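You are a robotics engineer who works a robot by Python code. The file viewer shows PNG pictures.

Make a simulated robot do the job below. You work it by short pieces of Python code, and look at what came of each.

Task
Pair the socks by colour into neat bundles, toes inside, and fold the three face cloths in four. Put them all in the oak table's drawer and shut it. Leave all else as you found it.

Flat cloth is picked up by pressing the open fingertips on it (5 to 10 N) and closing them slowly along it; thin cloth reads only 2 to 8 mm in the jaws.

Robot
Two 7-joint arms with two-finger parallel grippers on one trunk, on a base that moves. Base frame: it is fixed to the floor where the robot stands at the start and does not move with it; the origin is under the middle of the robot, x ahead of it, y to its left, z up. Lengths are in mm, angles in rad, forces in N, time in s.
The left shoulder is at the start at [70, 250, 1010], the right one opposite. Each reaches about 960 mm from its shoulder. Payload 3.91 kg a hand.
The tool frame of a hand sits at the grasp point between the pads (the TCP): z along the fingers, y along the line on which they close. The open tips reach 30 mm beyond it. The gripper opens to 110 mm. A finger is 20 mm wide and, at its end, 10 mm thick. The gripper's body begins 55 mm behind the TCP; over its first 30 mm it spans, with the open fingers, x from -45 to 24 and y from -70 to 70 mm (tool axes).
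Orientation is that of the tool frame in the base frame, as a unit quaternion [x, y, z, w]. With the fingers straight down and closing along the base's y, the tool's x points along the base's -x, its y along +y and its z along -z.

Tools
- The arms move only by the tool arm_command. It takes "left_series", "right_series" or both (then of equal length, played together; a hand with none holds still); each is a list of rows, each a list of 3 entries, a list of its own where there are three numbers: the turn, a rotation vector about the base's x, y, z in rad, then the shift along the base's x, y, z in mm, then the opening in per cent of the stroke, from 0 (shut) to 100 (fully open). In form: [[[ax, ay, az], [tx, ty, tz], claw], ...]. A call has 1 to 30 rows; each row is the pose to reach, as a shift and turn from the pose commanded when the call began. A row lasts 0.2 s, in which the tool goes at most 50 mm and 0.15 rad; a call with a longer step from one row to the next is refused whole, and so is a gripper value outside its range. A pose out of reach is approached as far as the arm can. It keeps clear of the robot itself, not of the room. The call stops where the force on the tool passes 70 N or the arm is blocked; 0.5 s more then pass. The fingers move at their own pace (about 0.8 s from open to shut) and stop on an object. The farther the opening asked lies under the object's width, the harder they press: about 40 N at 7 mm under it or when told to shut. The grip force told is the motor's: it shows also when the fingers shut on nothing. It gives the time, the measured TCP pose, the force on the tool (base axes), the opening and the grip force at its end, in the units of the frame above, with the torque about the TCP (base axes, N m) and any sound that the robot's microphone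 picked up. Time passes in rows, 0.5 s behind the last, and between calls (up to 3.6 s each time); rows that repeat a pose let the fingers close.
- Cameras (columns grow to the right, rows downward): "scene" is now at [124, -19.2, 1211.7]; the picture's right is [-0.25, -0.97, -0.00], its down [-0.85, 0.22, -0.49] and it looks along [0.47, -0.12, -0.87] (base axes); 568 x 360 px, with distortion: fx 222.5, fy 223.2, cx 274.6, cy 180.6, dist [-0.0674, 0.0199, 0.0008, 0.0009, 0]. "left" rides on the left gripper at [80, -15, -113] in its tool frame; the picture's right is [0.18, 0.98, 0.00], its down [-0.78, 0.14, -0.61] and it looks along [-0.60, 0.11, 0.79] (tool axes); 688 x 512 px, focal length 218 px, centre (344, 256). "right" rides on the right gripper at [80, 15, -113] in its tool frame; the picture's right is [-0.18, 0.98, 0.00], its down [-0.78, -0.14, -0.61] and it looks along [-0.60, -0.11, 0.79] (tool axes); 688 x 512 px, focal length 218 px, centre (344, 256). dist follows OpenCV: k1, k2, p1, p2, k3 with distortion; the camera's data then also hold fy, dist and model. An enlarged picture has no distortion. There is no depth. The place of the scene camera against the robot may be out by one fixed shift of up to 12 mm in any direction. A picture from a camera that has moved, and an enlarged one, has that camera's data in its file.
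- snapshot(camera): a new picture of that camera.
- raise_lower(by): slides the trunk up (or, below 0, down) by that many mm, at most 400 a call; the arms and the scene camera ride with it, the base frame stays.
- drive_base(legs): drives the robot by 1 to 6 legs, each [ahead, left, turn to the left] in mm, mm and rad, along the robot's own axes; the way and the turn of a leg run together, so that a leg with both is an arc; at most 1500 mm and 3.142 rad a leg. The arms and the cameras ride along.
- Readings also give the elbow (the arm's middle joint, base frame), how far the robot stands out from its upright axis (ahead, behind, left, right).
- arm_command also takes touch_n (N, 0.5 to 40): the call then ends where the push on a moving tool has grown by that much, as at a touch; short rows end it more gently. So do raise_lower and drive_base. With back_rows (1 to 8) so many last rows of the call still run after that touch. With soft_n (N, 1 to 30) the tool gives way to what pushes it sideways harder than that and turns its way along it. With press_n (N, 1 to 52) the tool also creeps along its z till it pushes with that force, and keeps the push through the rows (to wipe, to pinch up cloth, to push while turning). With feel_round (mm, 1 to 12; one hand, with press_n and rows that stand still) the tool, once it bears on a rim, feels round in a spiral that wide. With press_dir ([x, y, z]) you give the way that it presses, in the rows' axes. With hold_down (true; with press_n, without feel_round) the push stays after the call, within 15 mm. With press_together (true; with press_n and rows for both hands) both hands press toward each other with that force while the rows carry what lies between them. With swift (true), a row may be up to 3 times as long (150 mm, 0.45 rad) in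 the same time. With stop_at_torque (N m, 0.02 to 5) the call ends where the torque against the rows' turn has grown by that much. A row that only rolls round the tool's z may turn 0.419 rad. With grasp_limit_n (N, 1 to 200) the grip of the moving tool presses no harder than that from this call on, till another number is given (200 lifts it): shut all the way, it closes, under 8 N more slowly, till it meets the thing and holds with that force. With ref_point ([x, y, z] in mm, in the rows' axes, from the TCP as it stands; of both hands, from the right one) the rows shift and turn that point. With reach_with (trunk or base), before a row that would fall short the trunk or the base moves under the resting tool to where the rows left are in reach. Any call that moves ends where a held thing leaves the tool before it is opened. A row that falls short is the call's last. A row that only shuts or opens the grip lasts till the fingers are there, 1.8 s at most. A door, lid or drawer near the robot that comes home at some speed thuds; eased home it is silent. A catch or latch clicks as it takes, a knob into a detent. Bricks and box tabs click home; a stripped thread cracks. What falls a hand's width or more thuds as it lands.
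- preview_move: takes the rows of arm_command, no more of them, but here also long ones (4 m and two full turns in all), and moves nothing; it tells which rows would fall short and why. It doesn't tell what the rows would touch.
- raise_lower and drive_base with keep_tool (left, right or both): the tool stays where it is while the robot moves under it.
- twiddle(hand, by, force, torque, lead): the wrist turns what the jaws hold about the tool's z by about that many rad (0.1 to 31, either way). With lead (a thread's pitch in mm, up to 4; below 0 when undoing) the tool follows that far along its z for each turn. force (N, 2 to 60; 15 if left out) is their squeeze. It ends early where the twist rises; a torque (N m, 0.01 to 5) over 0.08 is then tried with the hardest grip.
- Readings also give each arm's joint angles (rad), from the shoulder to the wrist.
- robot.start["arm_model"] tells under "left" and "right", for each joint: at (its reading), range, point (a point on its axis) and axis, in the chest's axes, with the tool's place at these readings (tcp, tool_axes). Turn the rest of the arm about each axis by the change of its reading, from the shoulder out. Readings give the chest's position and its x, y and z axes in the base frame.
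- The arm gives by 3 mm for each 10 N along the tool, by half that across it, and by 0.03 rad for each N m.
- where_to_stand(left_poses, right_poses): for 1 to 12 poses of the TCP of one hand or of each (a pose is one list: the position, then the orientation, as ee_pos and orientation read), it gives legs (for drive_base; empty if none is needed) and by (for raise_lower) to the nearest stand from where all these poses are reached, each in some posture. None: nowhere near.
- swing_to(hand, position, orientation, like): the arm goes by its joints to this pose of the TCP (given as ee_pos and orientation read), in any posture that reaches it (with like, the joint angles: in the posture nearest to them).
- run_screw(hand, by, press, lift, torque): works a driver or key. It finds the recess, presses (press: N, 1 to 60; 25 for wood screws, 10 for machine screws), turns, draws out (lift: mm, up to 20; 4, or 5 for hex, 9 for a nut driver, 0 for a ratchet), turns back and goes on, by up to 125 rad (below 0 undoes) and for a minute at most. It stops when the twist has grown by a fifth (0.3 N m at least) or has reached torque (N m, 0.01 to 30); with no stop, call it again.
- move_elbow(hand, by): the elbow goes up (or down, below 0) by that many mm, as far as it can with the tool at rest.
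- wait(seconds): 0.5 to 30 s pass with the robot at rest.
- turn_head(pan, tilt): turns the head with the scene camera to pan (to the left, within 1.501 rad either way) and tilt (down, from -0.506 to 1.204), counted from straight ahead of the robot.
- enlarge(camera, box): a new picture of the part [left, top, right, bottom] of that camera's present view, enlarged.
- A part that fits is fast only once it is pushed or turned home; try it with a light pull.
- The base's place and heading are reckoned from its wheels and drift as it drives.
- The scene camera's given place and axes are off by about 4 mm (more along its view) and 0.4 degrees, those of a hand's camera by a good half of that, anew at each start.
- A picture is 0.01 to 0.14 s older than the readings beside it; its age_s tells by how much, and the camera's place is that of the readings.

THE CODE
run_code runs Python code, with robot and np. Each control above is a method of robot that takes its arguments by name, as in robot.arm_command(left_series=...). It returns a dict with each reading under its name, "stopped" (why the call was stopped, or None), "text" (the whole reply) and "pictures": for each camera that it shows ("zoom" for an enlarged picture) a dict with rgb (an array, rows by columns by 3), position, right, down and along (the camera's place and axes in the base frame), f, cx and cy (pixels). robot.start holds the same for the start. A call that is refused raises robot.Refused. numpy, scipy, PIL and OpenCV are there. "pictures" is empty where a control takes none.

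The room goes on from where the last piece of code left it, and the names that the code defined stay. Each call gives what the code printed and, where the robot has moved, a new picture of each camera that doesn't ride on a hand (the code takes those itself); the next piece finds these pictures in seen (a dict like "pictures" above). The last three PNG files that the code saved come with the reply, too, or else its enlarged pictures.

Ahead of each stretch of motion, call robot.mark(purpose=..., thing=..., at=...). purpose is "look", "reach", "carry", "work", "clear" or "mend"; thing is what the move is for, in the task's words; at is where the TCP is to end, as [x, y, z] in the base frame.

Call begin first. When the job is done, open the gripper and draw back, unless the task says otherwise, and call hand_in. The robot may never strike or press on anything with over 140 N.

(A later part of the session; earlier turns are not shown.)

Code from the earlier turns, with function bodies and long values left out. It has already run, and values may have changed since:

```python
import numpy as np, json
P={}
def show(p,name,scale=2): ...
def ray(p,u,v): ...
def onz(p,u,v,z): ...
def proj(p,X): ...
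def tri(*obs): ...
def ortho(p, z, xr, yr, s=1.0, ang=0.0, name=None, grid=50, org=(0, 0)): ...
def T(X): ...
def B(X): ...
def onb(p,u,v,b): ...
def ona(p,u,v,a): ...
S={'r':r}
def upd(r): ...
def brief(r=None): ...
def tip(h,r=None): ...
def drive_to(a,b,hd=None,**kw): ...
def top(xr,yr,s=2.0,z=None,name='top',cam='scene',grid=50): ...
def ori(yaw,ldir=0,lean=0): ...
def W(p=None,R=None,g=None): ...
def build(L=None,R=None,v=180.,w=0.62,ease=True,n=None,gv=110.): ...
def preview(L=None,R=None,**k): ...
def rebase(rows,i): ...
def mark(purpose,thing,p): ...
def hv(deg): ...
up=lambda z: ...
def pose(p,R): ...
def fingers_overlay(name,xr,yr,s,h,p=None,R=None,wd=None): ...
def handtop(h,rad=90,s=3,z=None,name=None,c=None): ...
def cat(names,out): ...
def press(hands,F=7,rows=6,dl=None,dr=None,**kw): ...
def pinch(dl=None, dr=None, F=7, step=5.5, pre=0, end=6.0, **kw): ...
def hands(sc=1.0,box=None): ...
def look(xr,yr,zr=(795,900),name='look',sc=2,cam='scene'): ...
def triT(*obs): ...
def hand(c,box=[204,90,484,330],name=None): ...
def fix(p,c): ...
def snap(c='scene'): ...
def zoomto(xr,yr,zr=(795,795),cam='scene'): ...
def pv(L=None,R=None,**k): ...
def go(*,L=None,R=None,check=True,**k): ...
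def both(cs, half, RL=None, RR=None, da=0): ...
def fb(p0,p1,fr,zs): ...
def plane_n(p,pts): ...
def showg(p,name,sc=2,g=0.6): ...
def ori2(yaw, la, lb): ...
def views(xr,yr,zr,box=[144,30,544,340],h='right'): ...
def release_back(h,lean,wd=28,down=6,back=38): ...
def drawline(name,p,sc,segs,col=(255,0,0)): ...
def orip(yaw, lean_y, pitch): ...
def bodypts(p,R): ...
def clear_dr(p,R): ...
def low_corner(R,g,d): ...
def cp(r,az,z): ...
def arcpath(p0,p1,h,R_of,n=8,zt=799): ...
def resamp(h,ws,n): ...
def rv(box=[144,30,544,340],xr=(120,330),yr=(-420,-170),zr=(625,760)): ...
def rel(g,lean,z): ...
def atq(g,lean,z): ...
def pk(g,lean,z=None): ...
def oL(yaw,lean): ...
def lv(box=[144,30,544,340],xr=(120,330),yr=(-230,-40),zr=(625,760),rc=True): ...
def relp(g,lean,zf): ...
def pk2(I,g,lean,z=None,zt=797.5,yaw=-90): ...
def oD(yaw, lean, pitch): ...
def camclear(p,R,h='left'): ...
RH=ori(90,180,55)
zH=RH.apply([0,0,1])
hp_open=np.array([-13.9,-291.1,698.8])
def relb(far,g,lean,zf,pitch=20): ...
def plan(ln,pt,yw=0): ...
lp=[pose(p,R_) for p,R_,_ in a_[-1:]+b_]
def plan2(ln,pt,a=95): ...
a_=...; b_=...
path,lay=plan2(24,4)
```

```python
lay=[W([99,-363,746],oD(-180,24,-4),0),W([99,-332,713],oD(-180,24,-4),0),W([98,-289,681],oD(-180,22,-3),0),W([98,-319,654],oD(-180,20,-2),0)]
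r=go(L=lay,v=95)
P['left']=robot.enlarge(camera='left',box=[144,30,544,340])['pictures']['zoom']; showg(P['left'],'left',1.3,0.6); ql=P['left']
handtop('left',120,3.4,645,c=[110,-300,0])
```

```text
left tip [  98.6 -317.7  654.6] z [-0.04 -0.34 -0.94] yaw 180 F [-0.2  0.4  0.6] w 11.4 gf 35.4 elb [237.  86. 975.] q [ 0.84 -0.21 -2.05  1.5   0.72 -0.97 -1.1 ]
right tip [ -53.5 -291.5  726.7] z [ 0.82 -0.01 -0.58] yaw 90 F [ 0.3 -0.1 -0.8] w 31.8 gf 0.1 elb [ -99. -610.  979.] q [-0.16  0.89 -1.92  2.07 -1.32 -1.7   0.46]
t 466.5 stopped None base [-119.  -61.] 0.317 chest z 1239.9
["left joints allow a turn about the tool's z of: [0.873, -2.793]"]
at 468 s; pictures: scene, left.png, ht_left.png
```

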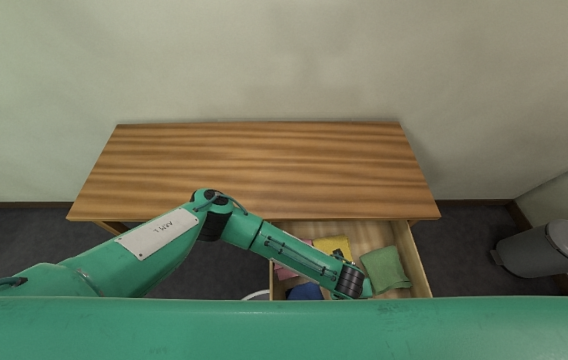

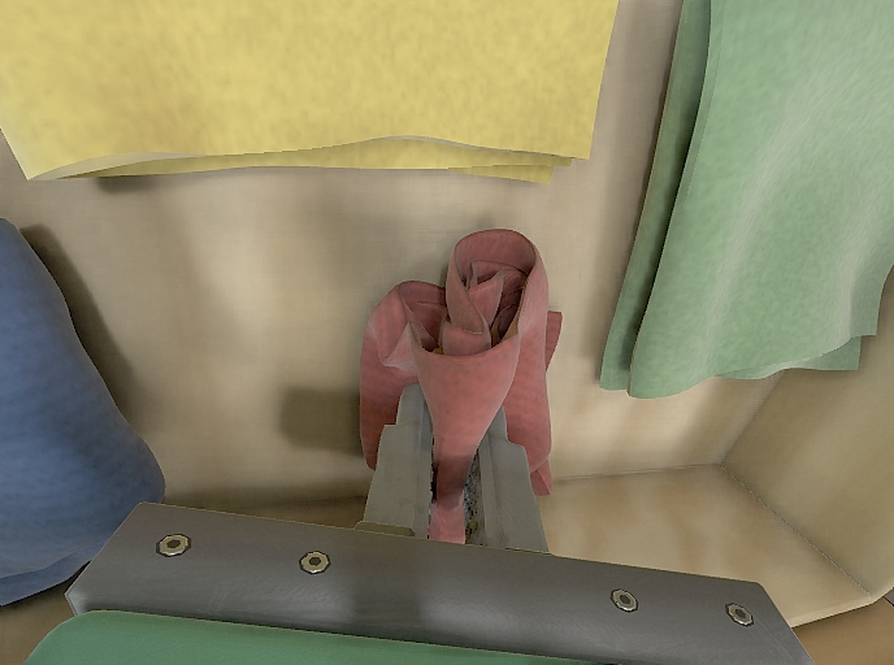

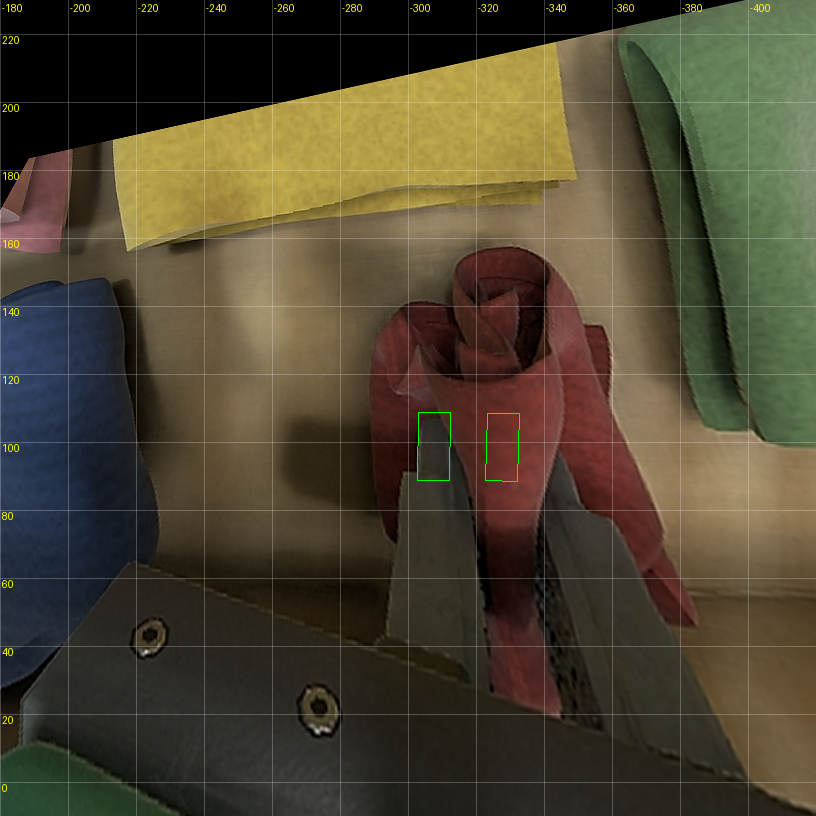

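```python
def relr(far,g,lean,zf):
    R_=oD(-180,lean,-2); y=R_.apply([0,1,0]); return W(np.array([far[0],far[1],zf])-y*g/2,R_,g)
p,R_=tip('left'); fr_=p+R_.apply([0,5.7,0]); print(fr_)
path=[relr(fr_,34,12,655.5),relr(fr_,80,2,654.5)]
mark('clear','red sock bundle',path[-1][0])
r=go(L=path,v=45,gv=48)
P['left']=robot.enlarge(camera='left',box=[144,30,544,340])['pictures']['zoom']; showg(P['left'],'left',1.3,0.6); ql=P['left']
handtop('left',120,3.4,648,c=[110,-300,0])
```

```text
[  98.53085849 -323.07809621  656.54144915]
left tip [  98.6 -283.6  652.7] z [-0.04 -0.04 -1.  ] yaw 180 F [-0.2  0.1  0.2] w 79.9 gf 0.1 elb [228.  62. 976.] q [ 0.83 -0.27 -2.02  1.43  0.89 -1.27 -1.19]
right tip [ -53.5 -291.5  726.7] z [ 0.82 -0.01 -0.58] yaw 90 F [ 0.3  0.1 -0.6] w 31.8 gf 0.1 elb [ -99. -610.  979.] q [-0.16  0.89 -1.92  2.07 -1.32 -1.7   0.46]
t 470.5 stopped None base [-119.  -61.] 0.317 chest z 1240.2
["left joints allow a turn about the tool's z of: [0.524, -1.571]"]
at 471 s; pictures: scene, left.png, ht_left.png
```

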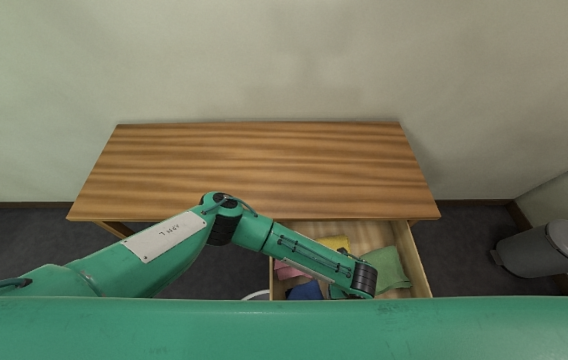

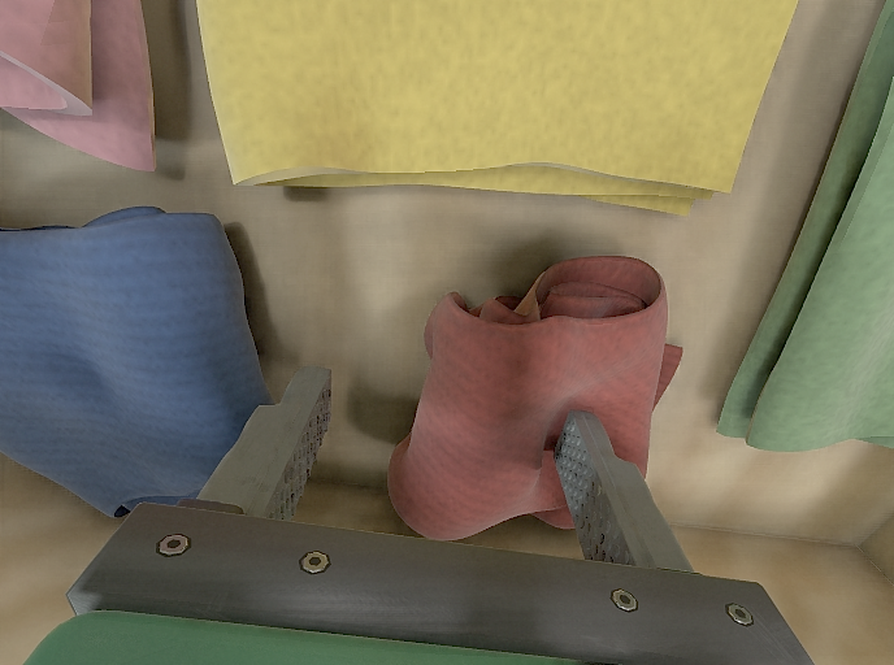

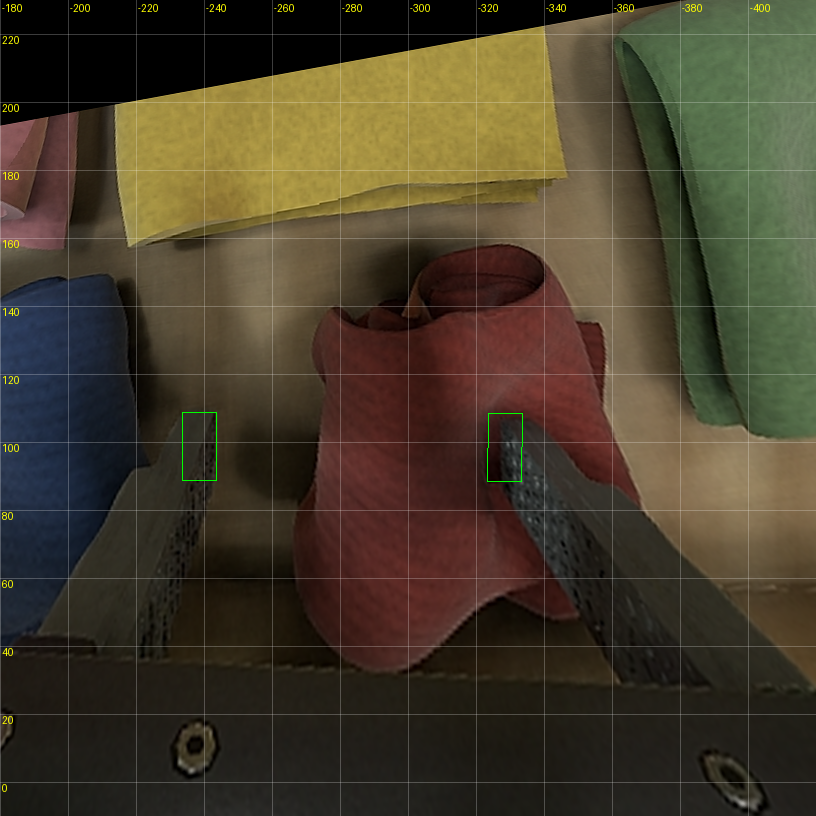

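```python
mark('clear','red sock bundle',[150,-250,830])
r=go(L=[W([101,-283,710],oD(-180,2,-2),80),W([150,-250,830],oD(-180,2,0),90)],v=180)
P['left']=robot.enlarge(camera='left',box=[114,0,574,350])['pictures']['zoom']; showg(P['left'],'left',1.5,0.65)
q=zoomto((30,170),(-390,-240),(631,680),cam='left'); showg(q,'lr',1.2,0.6)
q=zoomto((30,170),(-240,-90),(631,680),cam='left'); showg(q,'lb',1.2,0.6)
```

```text
left tip [ 150.9 -249.8  830.5] z [ 0.   -0.03 -1.  ] yaw -180 F [-0.4  0.3 -0.1] w 89.9 gf 0.1 elb [ 298.   97. 1055.] q [ 1.09 -0.18 -1.77  1.81  1.07 -1.56 -1.1 ]
right tip [ -53.5 -291.4  726.7] z [ 0.82 -0.01 -0.58] yaw 90 F [ 0.3  0.3 -0.5] w 31.8 gf 0.0 elb [ -99. -610.  979.] q [-0.16  0.89 -1.92  2.06 -1.32 -1.7   0.46]
t 473.1 stopped None base [-119.  -61.] 0.317 chest z 1240.2
["left joints allow a turn about the tool's z of: [2.094, -2.793]"]
at 473 s; pictures: scene, left.png, lr.png, lb.png
```

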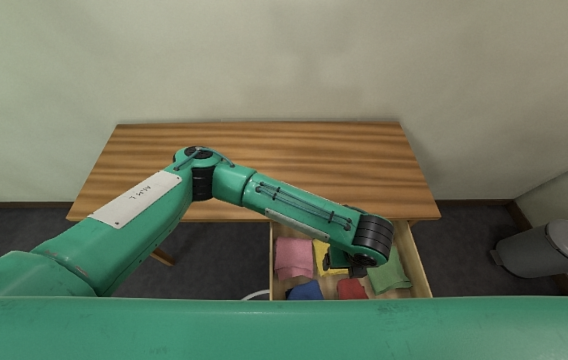

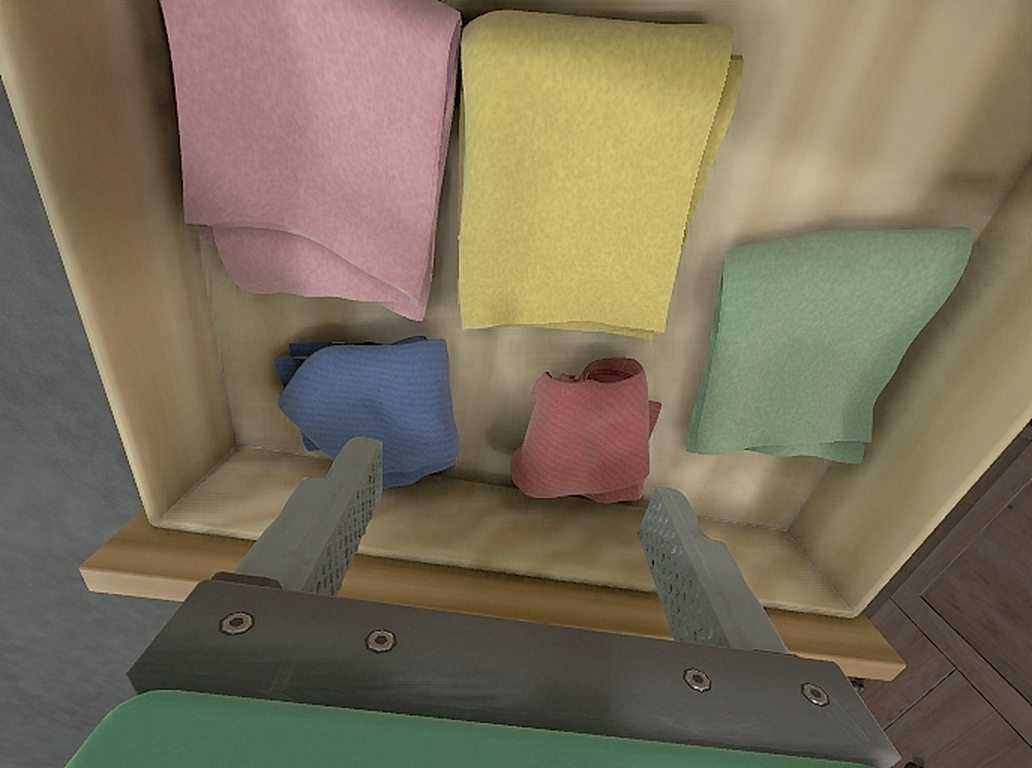

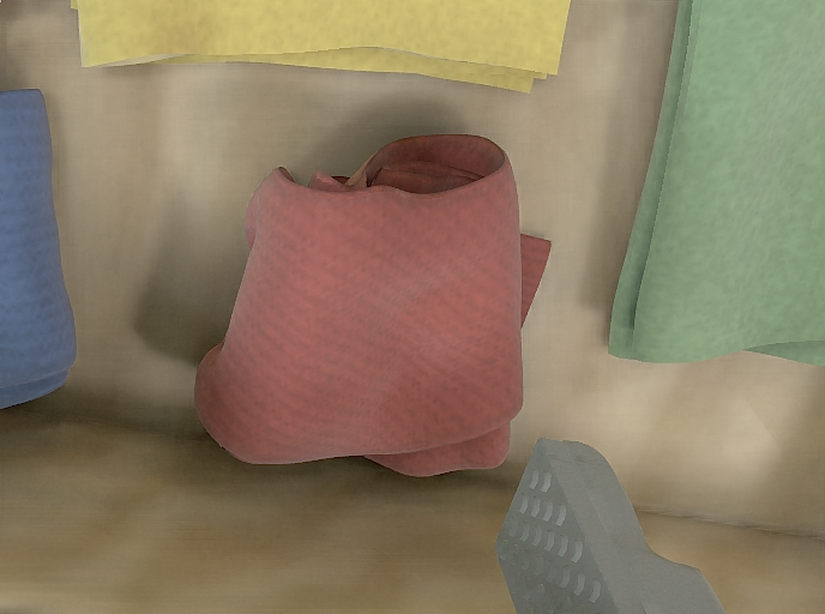

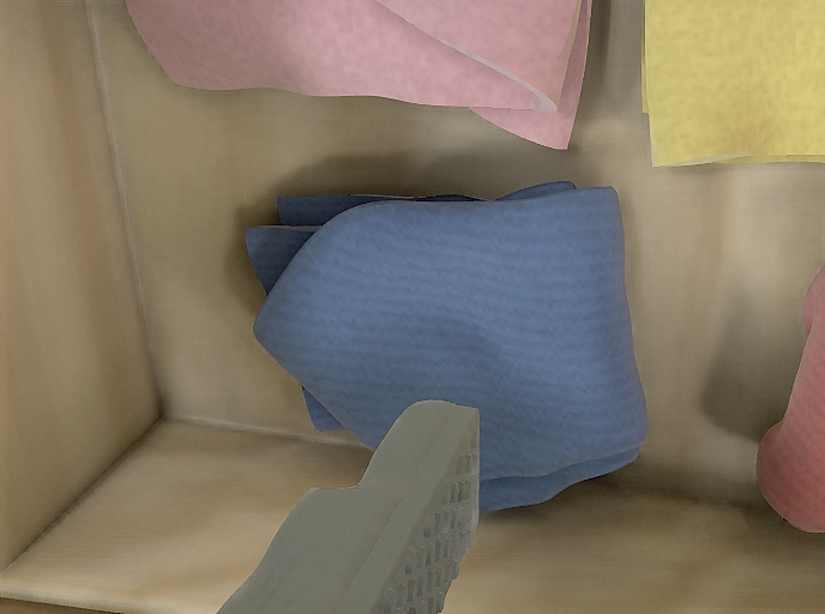

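```python
P['right']=robot.enlarge(camera='right',box=[204,70,484,320])['pictures']['zoom']; showg(P['right'],'right',1.3,0.7)
drawline('right',P['right'],1.3,[([-25.4,-350,706.8],[-25.4,-235,706.8])])
Lw=[W([215,-130,890],oD(-155,0,0),100),W([290,70,945],oD(-118,0,0),105),W([330,240,965],oD(-90,0,0),108)]
Rw=[W(hp_open-30*zH,RH,30),W(hp_open-14*zH,RH,30),W(hp_open,RH,30)]
print(pv(Lw,Rw,v=220))
print(pv(None,[W(hp_open,RH,30),W([284.2,-291.7,695.2],RH,30)]))
```

```text
every row is in reach
right hand would fall short: row 11, 12 (row 11: the arm would meet the other arm; short by 10.0 mm and 0.0 rad; the last pose is in reach with the trunk moved by 50.0 mm; with reach_with the robot looks for a place from which the rows are in reach)
at 473 s; pictures: scene, right.png
```

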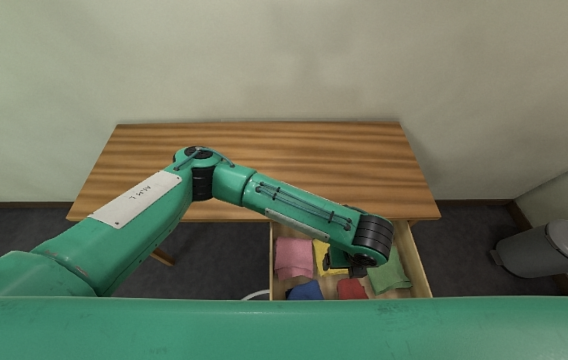

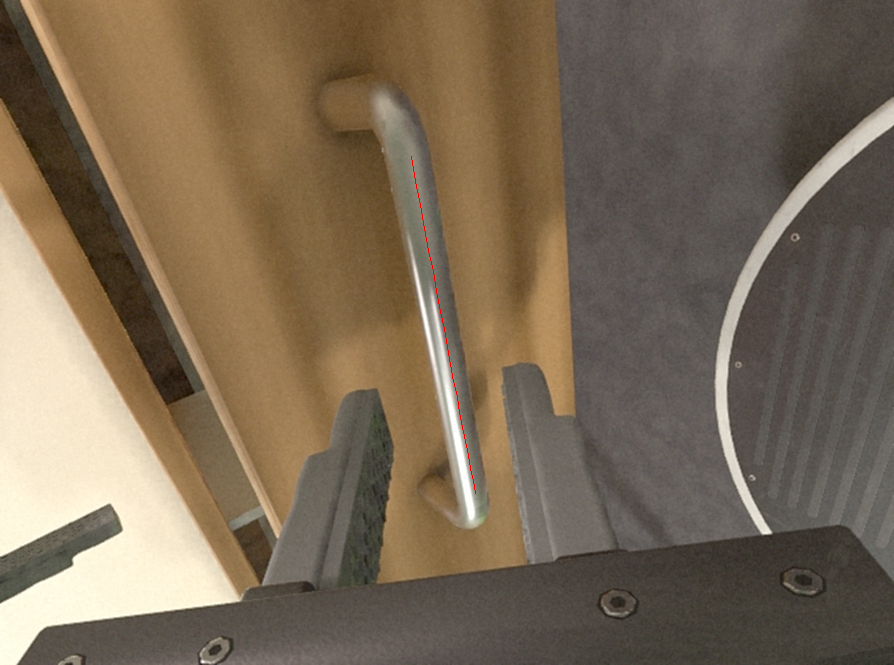

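```python
mark('reach','drawer handle',hp_open)
r=go(L=Lw,R=Rw,v=230,quiet=True)
r=go(R=[W(None,None,0)],n=2,ease=False,hold=2)
top((30,330),(-560,-30),1.8,645,'ts',cam='scene',grid=20)
print(pv(None,[W([284.2,-291.7,695.2],RH,0)]))
```

```text
left tip [329.8 240.7 964.4] z [-0.  0. -1.] yaw -90 F [-0.3  0.3  0.2] w 106.3 gf 0.0 elb [ 122.  548. 1176.] q [ 1.17  1.16 -1.28  2.22  1.4  -1.61 -0.54]
right tip [ -13.4 -291.4  698.8] z [ 0.82  0.   -0.57] yaw 90 F [ 3.1 -0.7  1.7] w 11.7 gf 39.5 elb [ -82. -609.  976.] q [-0.1   0.89 -1.87  2.03 -1.25 -1.61  0.48]
t 478.5 stopped None base [-119.  -61.] 0.317 chest z 1239.9
["right joints allow a turn about the tool's z of: [2.443, -3.665]"]
every row is in reach
at 479 s; pictures: scene, ts.png
```

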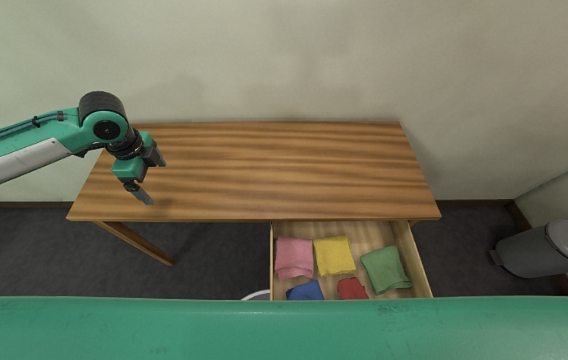

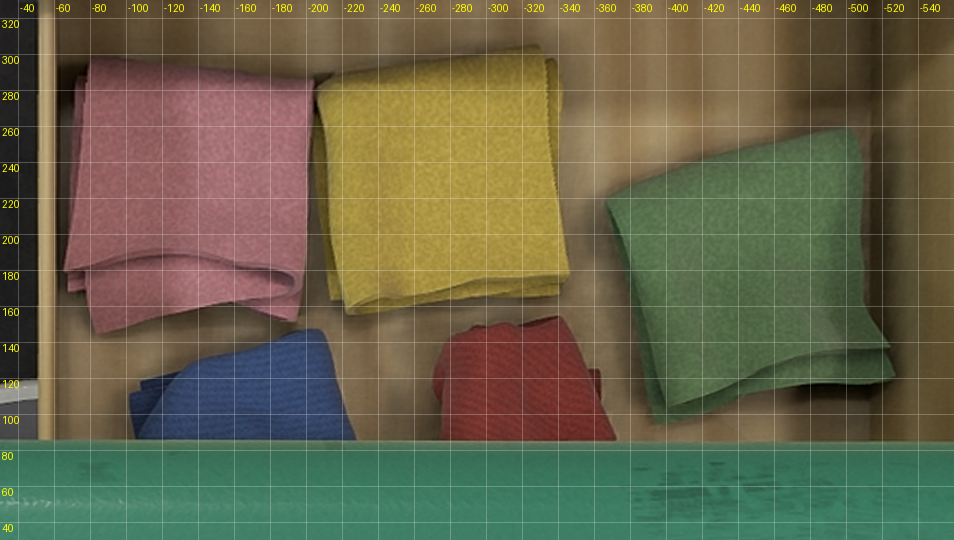

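```python
mark('work','drawer',[284.2,-291.7,695.2])
r=go(R=[W([266,-291.7,695.5],RH,0)],v=100,soft_n=10)
look((200,330),(-560,-30),(640,790),name='look',sc=1.6)
```

```text
left tip [328.5 240.  965.1] z [-0.  0. -1.] yaw -90 F [-0.2  0.3  0.2] w 106.3 gf 0.1 elb [ 123.  547. 1176.] q [ 1.17  1.16 -1.28  2.22  1.4  -1.61 -0.54]
right tip [ 258.8 -292.   695.4] z [ 0.81  0.   -0.58] yaw 90 F [-11.9  -1.1   4.9] w 11.7 gf 39.9 elb [  20. -618.  992.] q [ 0.27  0.92 -1.54  2.05 -0.71 -1.2   0.26]
t 482.1 stopped None base [-119.  -61.] 0.317 chest z 1239.8
["right joints allow a turn about the tool's z of: [4.887, -3.84]"]
at 482 s; pictures: scene, look.png
```

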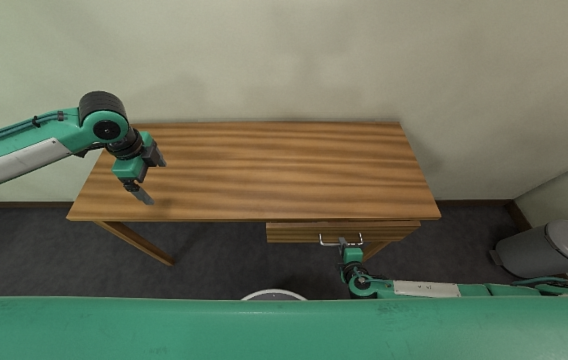

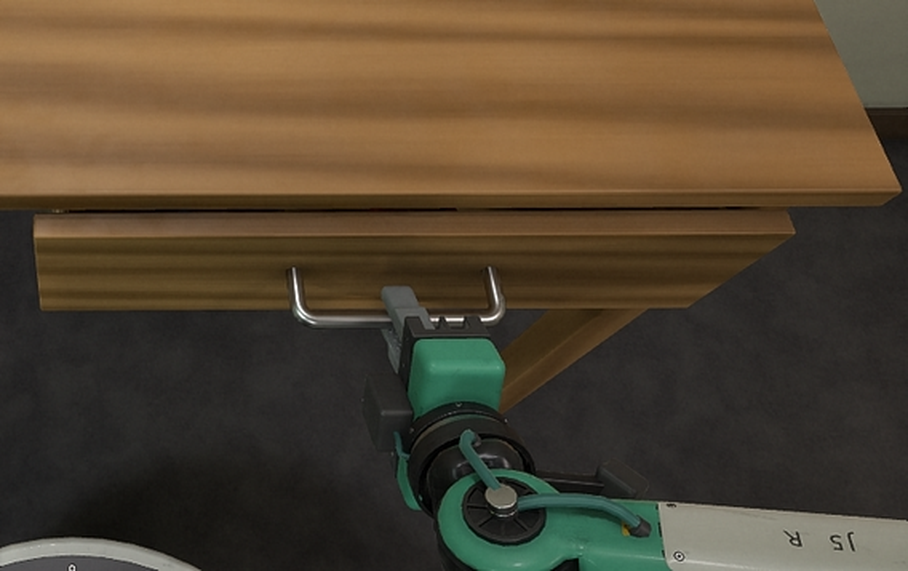

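```python
r=go(R=[W([293,-292,695.2],RH,0)],v=22,ease=False,touch_n=10)
look((200,330),(-560,-30),(640,790),name='look',sc=1.6)
```

```text
left tip [328.9 240.2 965.1] z [-0.  0. -1.] yaw -90 F [-0.1  0.3  0.4] w 106.3 gf 0.0 elb [ 123.  547. 1176.] q [ 1.17  1.16 -1.28  2.22  1.4  -1.61 -0.53]
right tip [ 284.4 -292.4  695.1] z [ 0.82 -0.   -0.58] yaw 90 F [-1.4 -1.2  3.3] w 11.7 gf 40.1 elb [  28. -615.  990.] q [ 0.29  0.91 -1.51  2.02 -0.68 -1.17  0.24]
t 484.6 stopped stopped in row 8 (right hand): the force on the tool changed by as much as was asked; the commanded pose now lies on the row's line, as far along as the tool got base [-118.  -61.] 0.317 chest z 1239.8
["right joints allow a turn about the tool's z of: [4.712, -3.84]", 'heard: thud', "stopped in row 8 (right hand): the force on the tool changed by as much as was asked; the commanded pose now lies on the row's line, as far along as the tool got"]
at 485 s; pictures: scene, look.png
```

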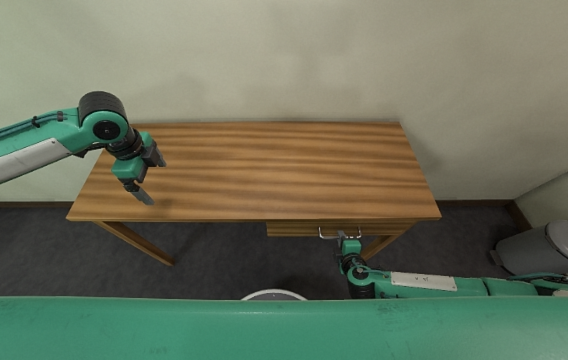

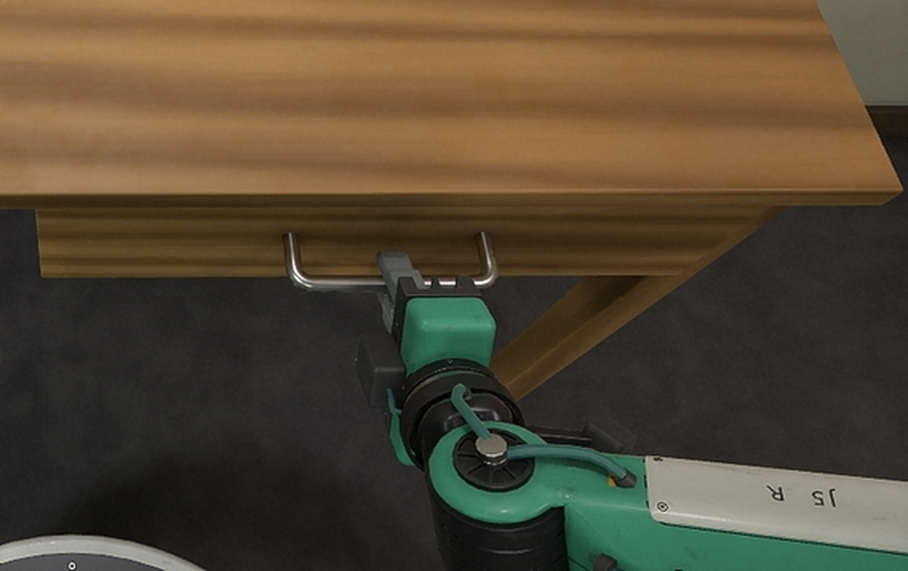

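```python
p,_=tip('right')
mark('clear','drawer handle',p-150*zH+[0,-30,0])
r=go(R=[W(p,RH,32),W(p-45*zH,RH,34),W(p-150*zH+[0,-30,0],RH,105)],v=150,gv=90)
P['right']=robot.enlarge(camera='right',box=[144,30,544,340])['pictures']['zoom']; showg(P['right'],'right',1.3,0.7)
drawline('right',P['right'],1.3,[([273.3,-350,704.6],[273.3,-235,704.6])])
P['s']=snap('scene'); show(P['s'],'sc',2)
look((200,330),(-600,-30),(620,800),name='look',sc=1.6)
```

```text
left tip [329.3 239.6 964.9] z [-0.  0. -1.] yaw -90 F [-0.   0.2  0.2] w 106.3 gf 0.0 elb [ 123.  547. 1176.] q [ 1.17  1.16 -1.28  2.22  1.4  -1.61 -0.54]
right tip [ 162.  -321.9  780.6] z [ 0.83 -0.   -0.56] yaw 89 F [ 0.5  0.3 -0.8] w 105.2 gf 0.0 elb [ -30. -663. 1050.] q [ 0.1   1.12 -1.6   2.34 -0.93 -1.36  0.29]
t 487.2 stopped None base [-119.  -61.] 0.317 chest z 1239.9
["right joints allow a turn about the tool's z of: [2.793, -3.491]"]
at 487 s; pictures: scene, right.png, sc.png, look.png
```

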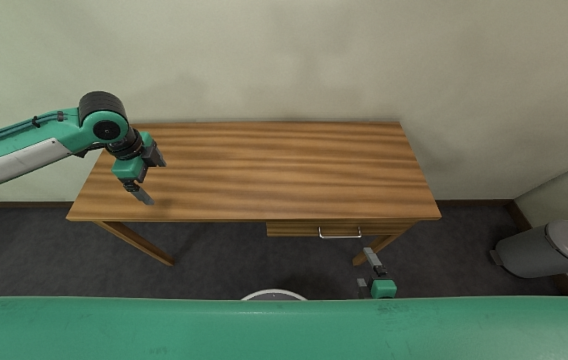

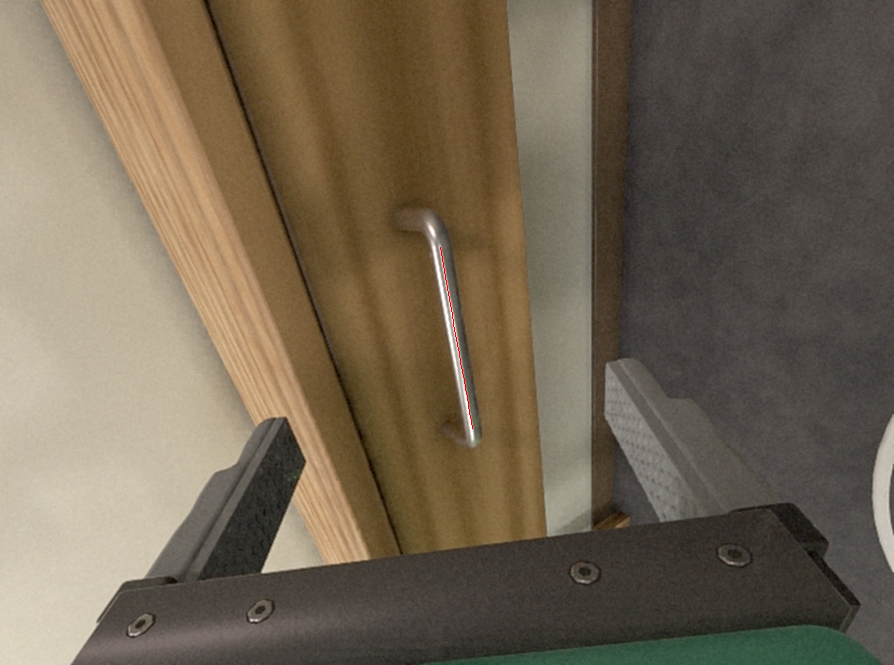

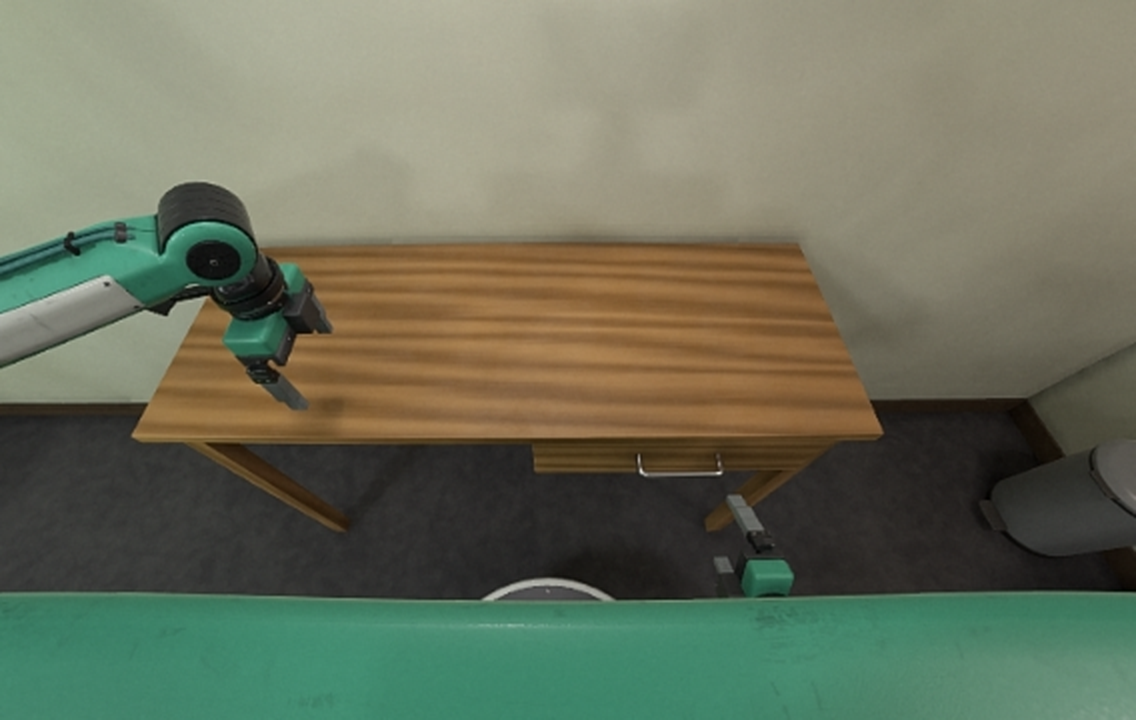

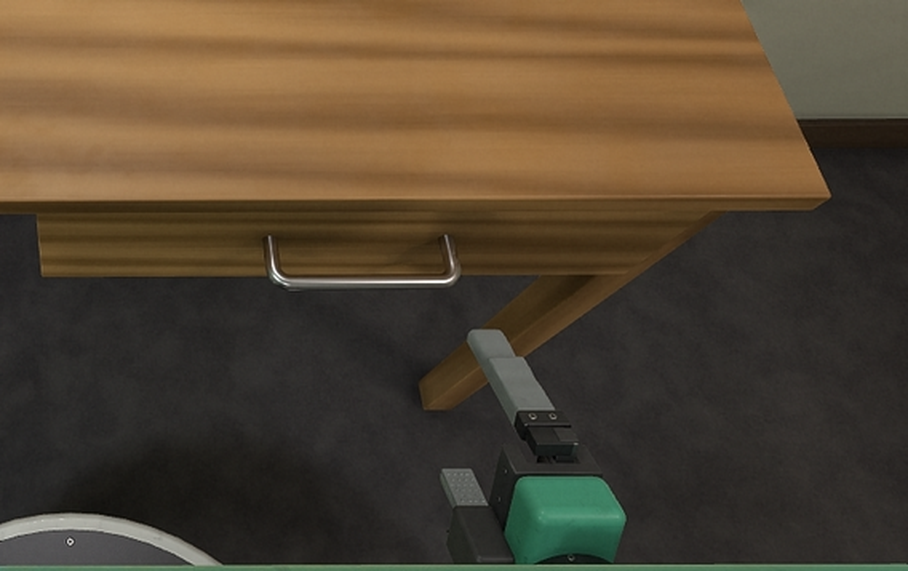

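Request:
hand_in()

```text
Handed in.
```

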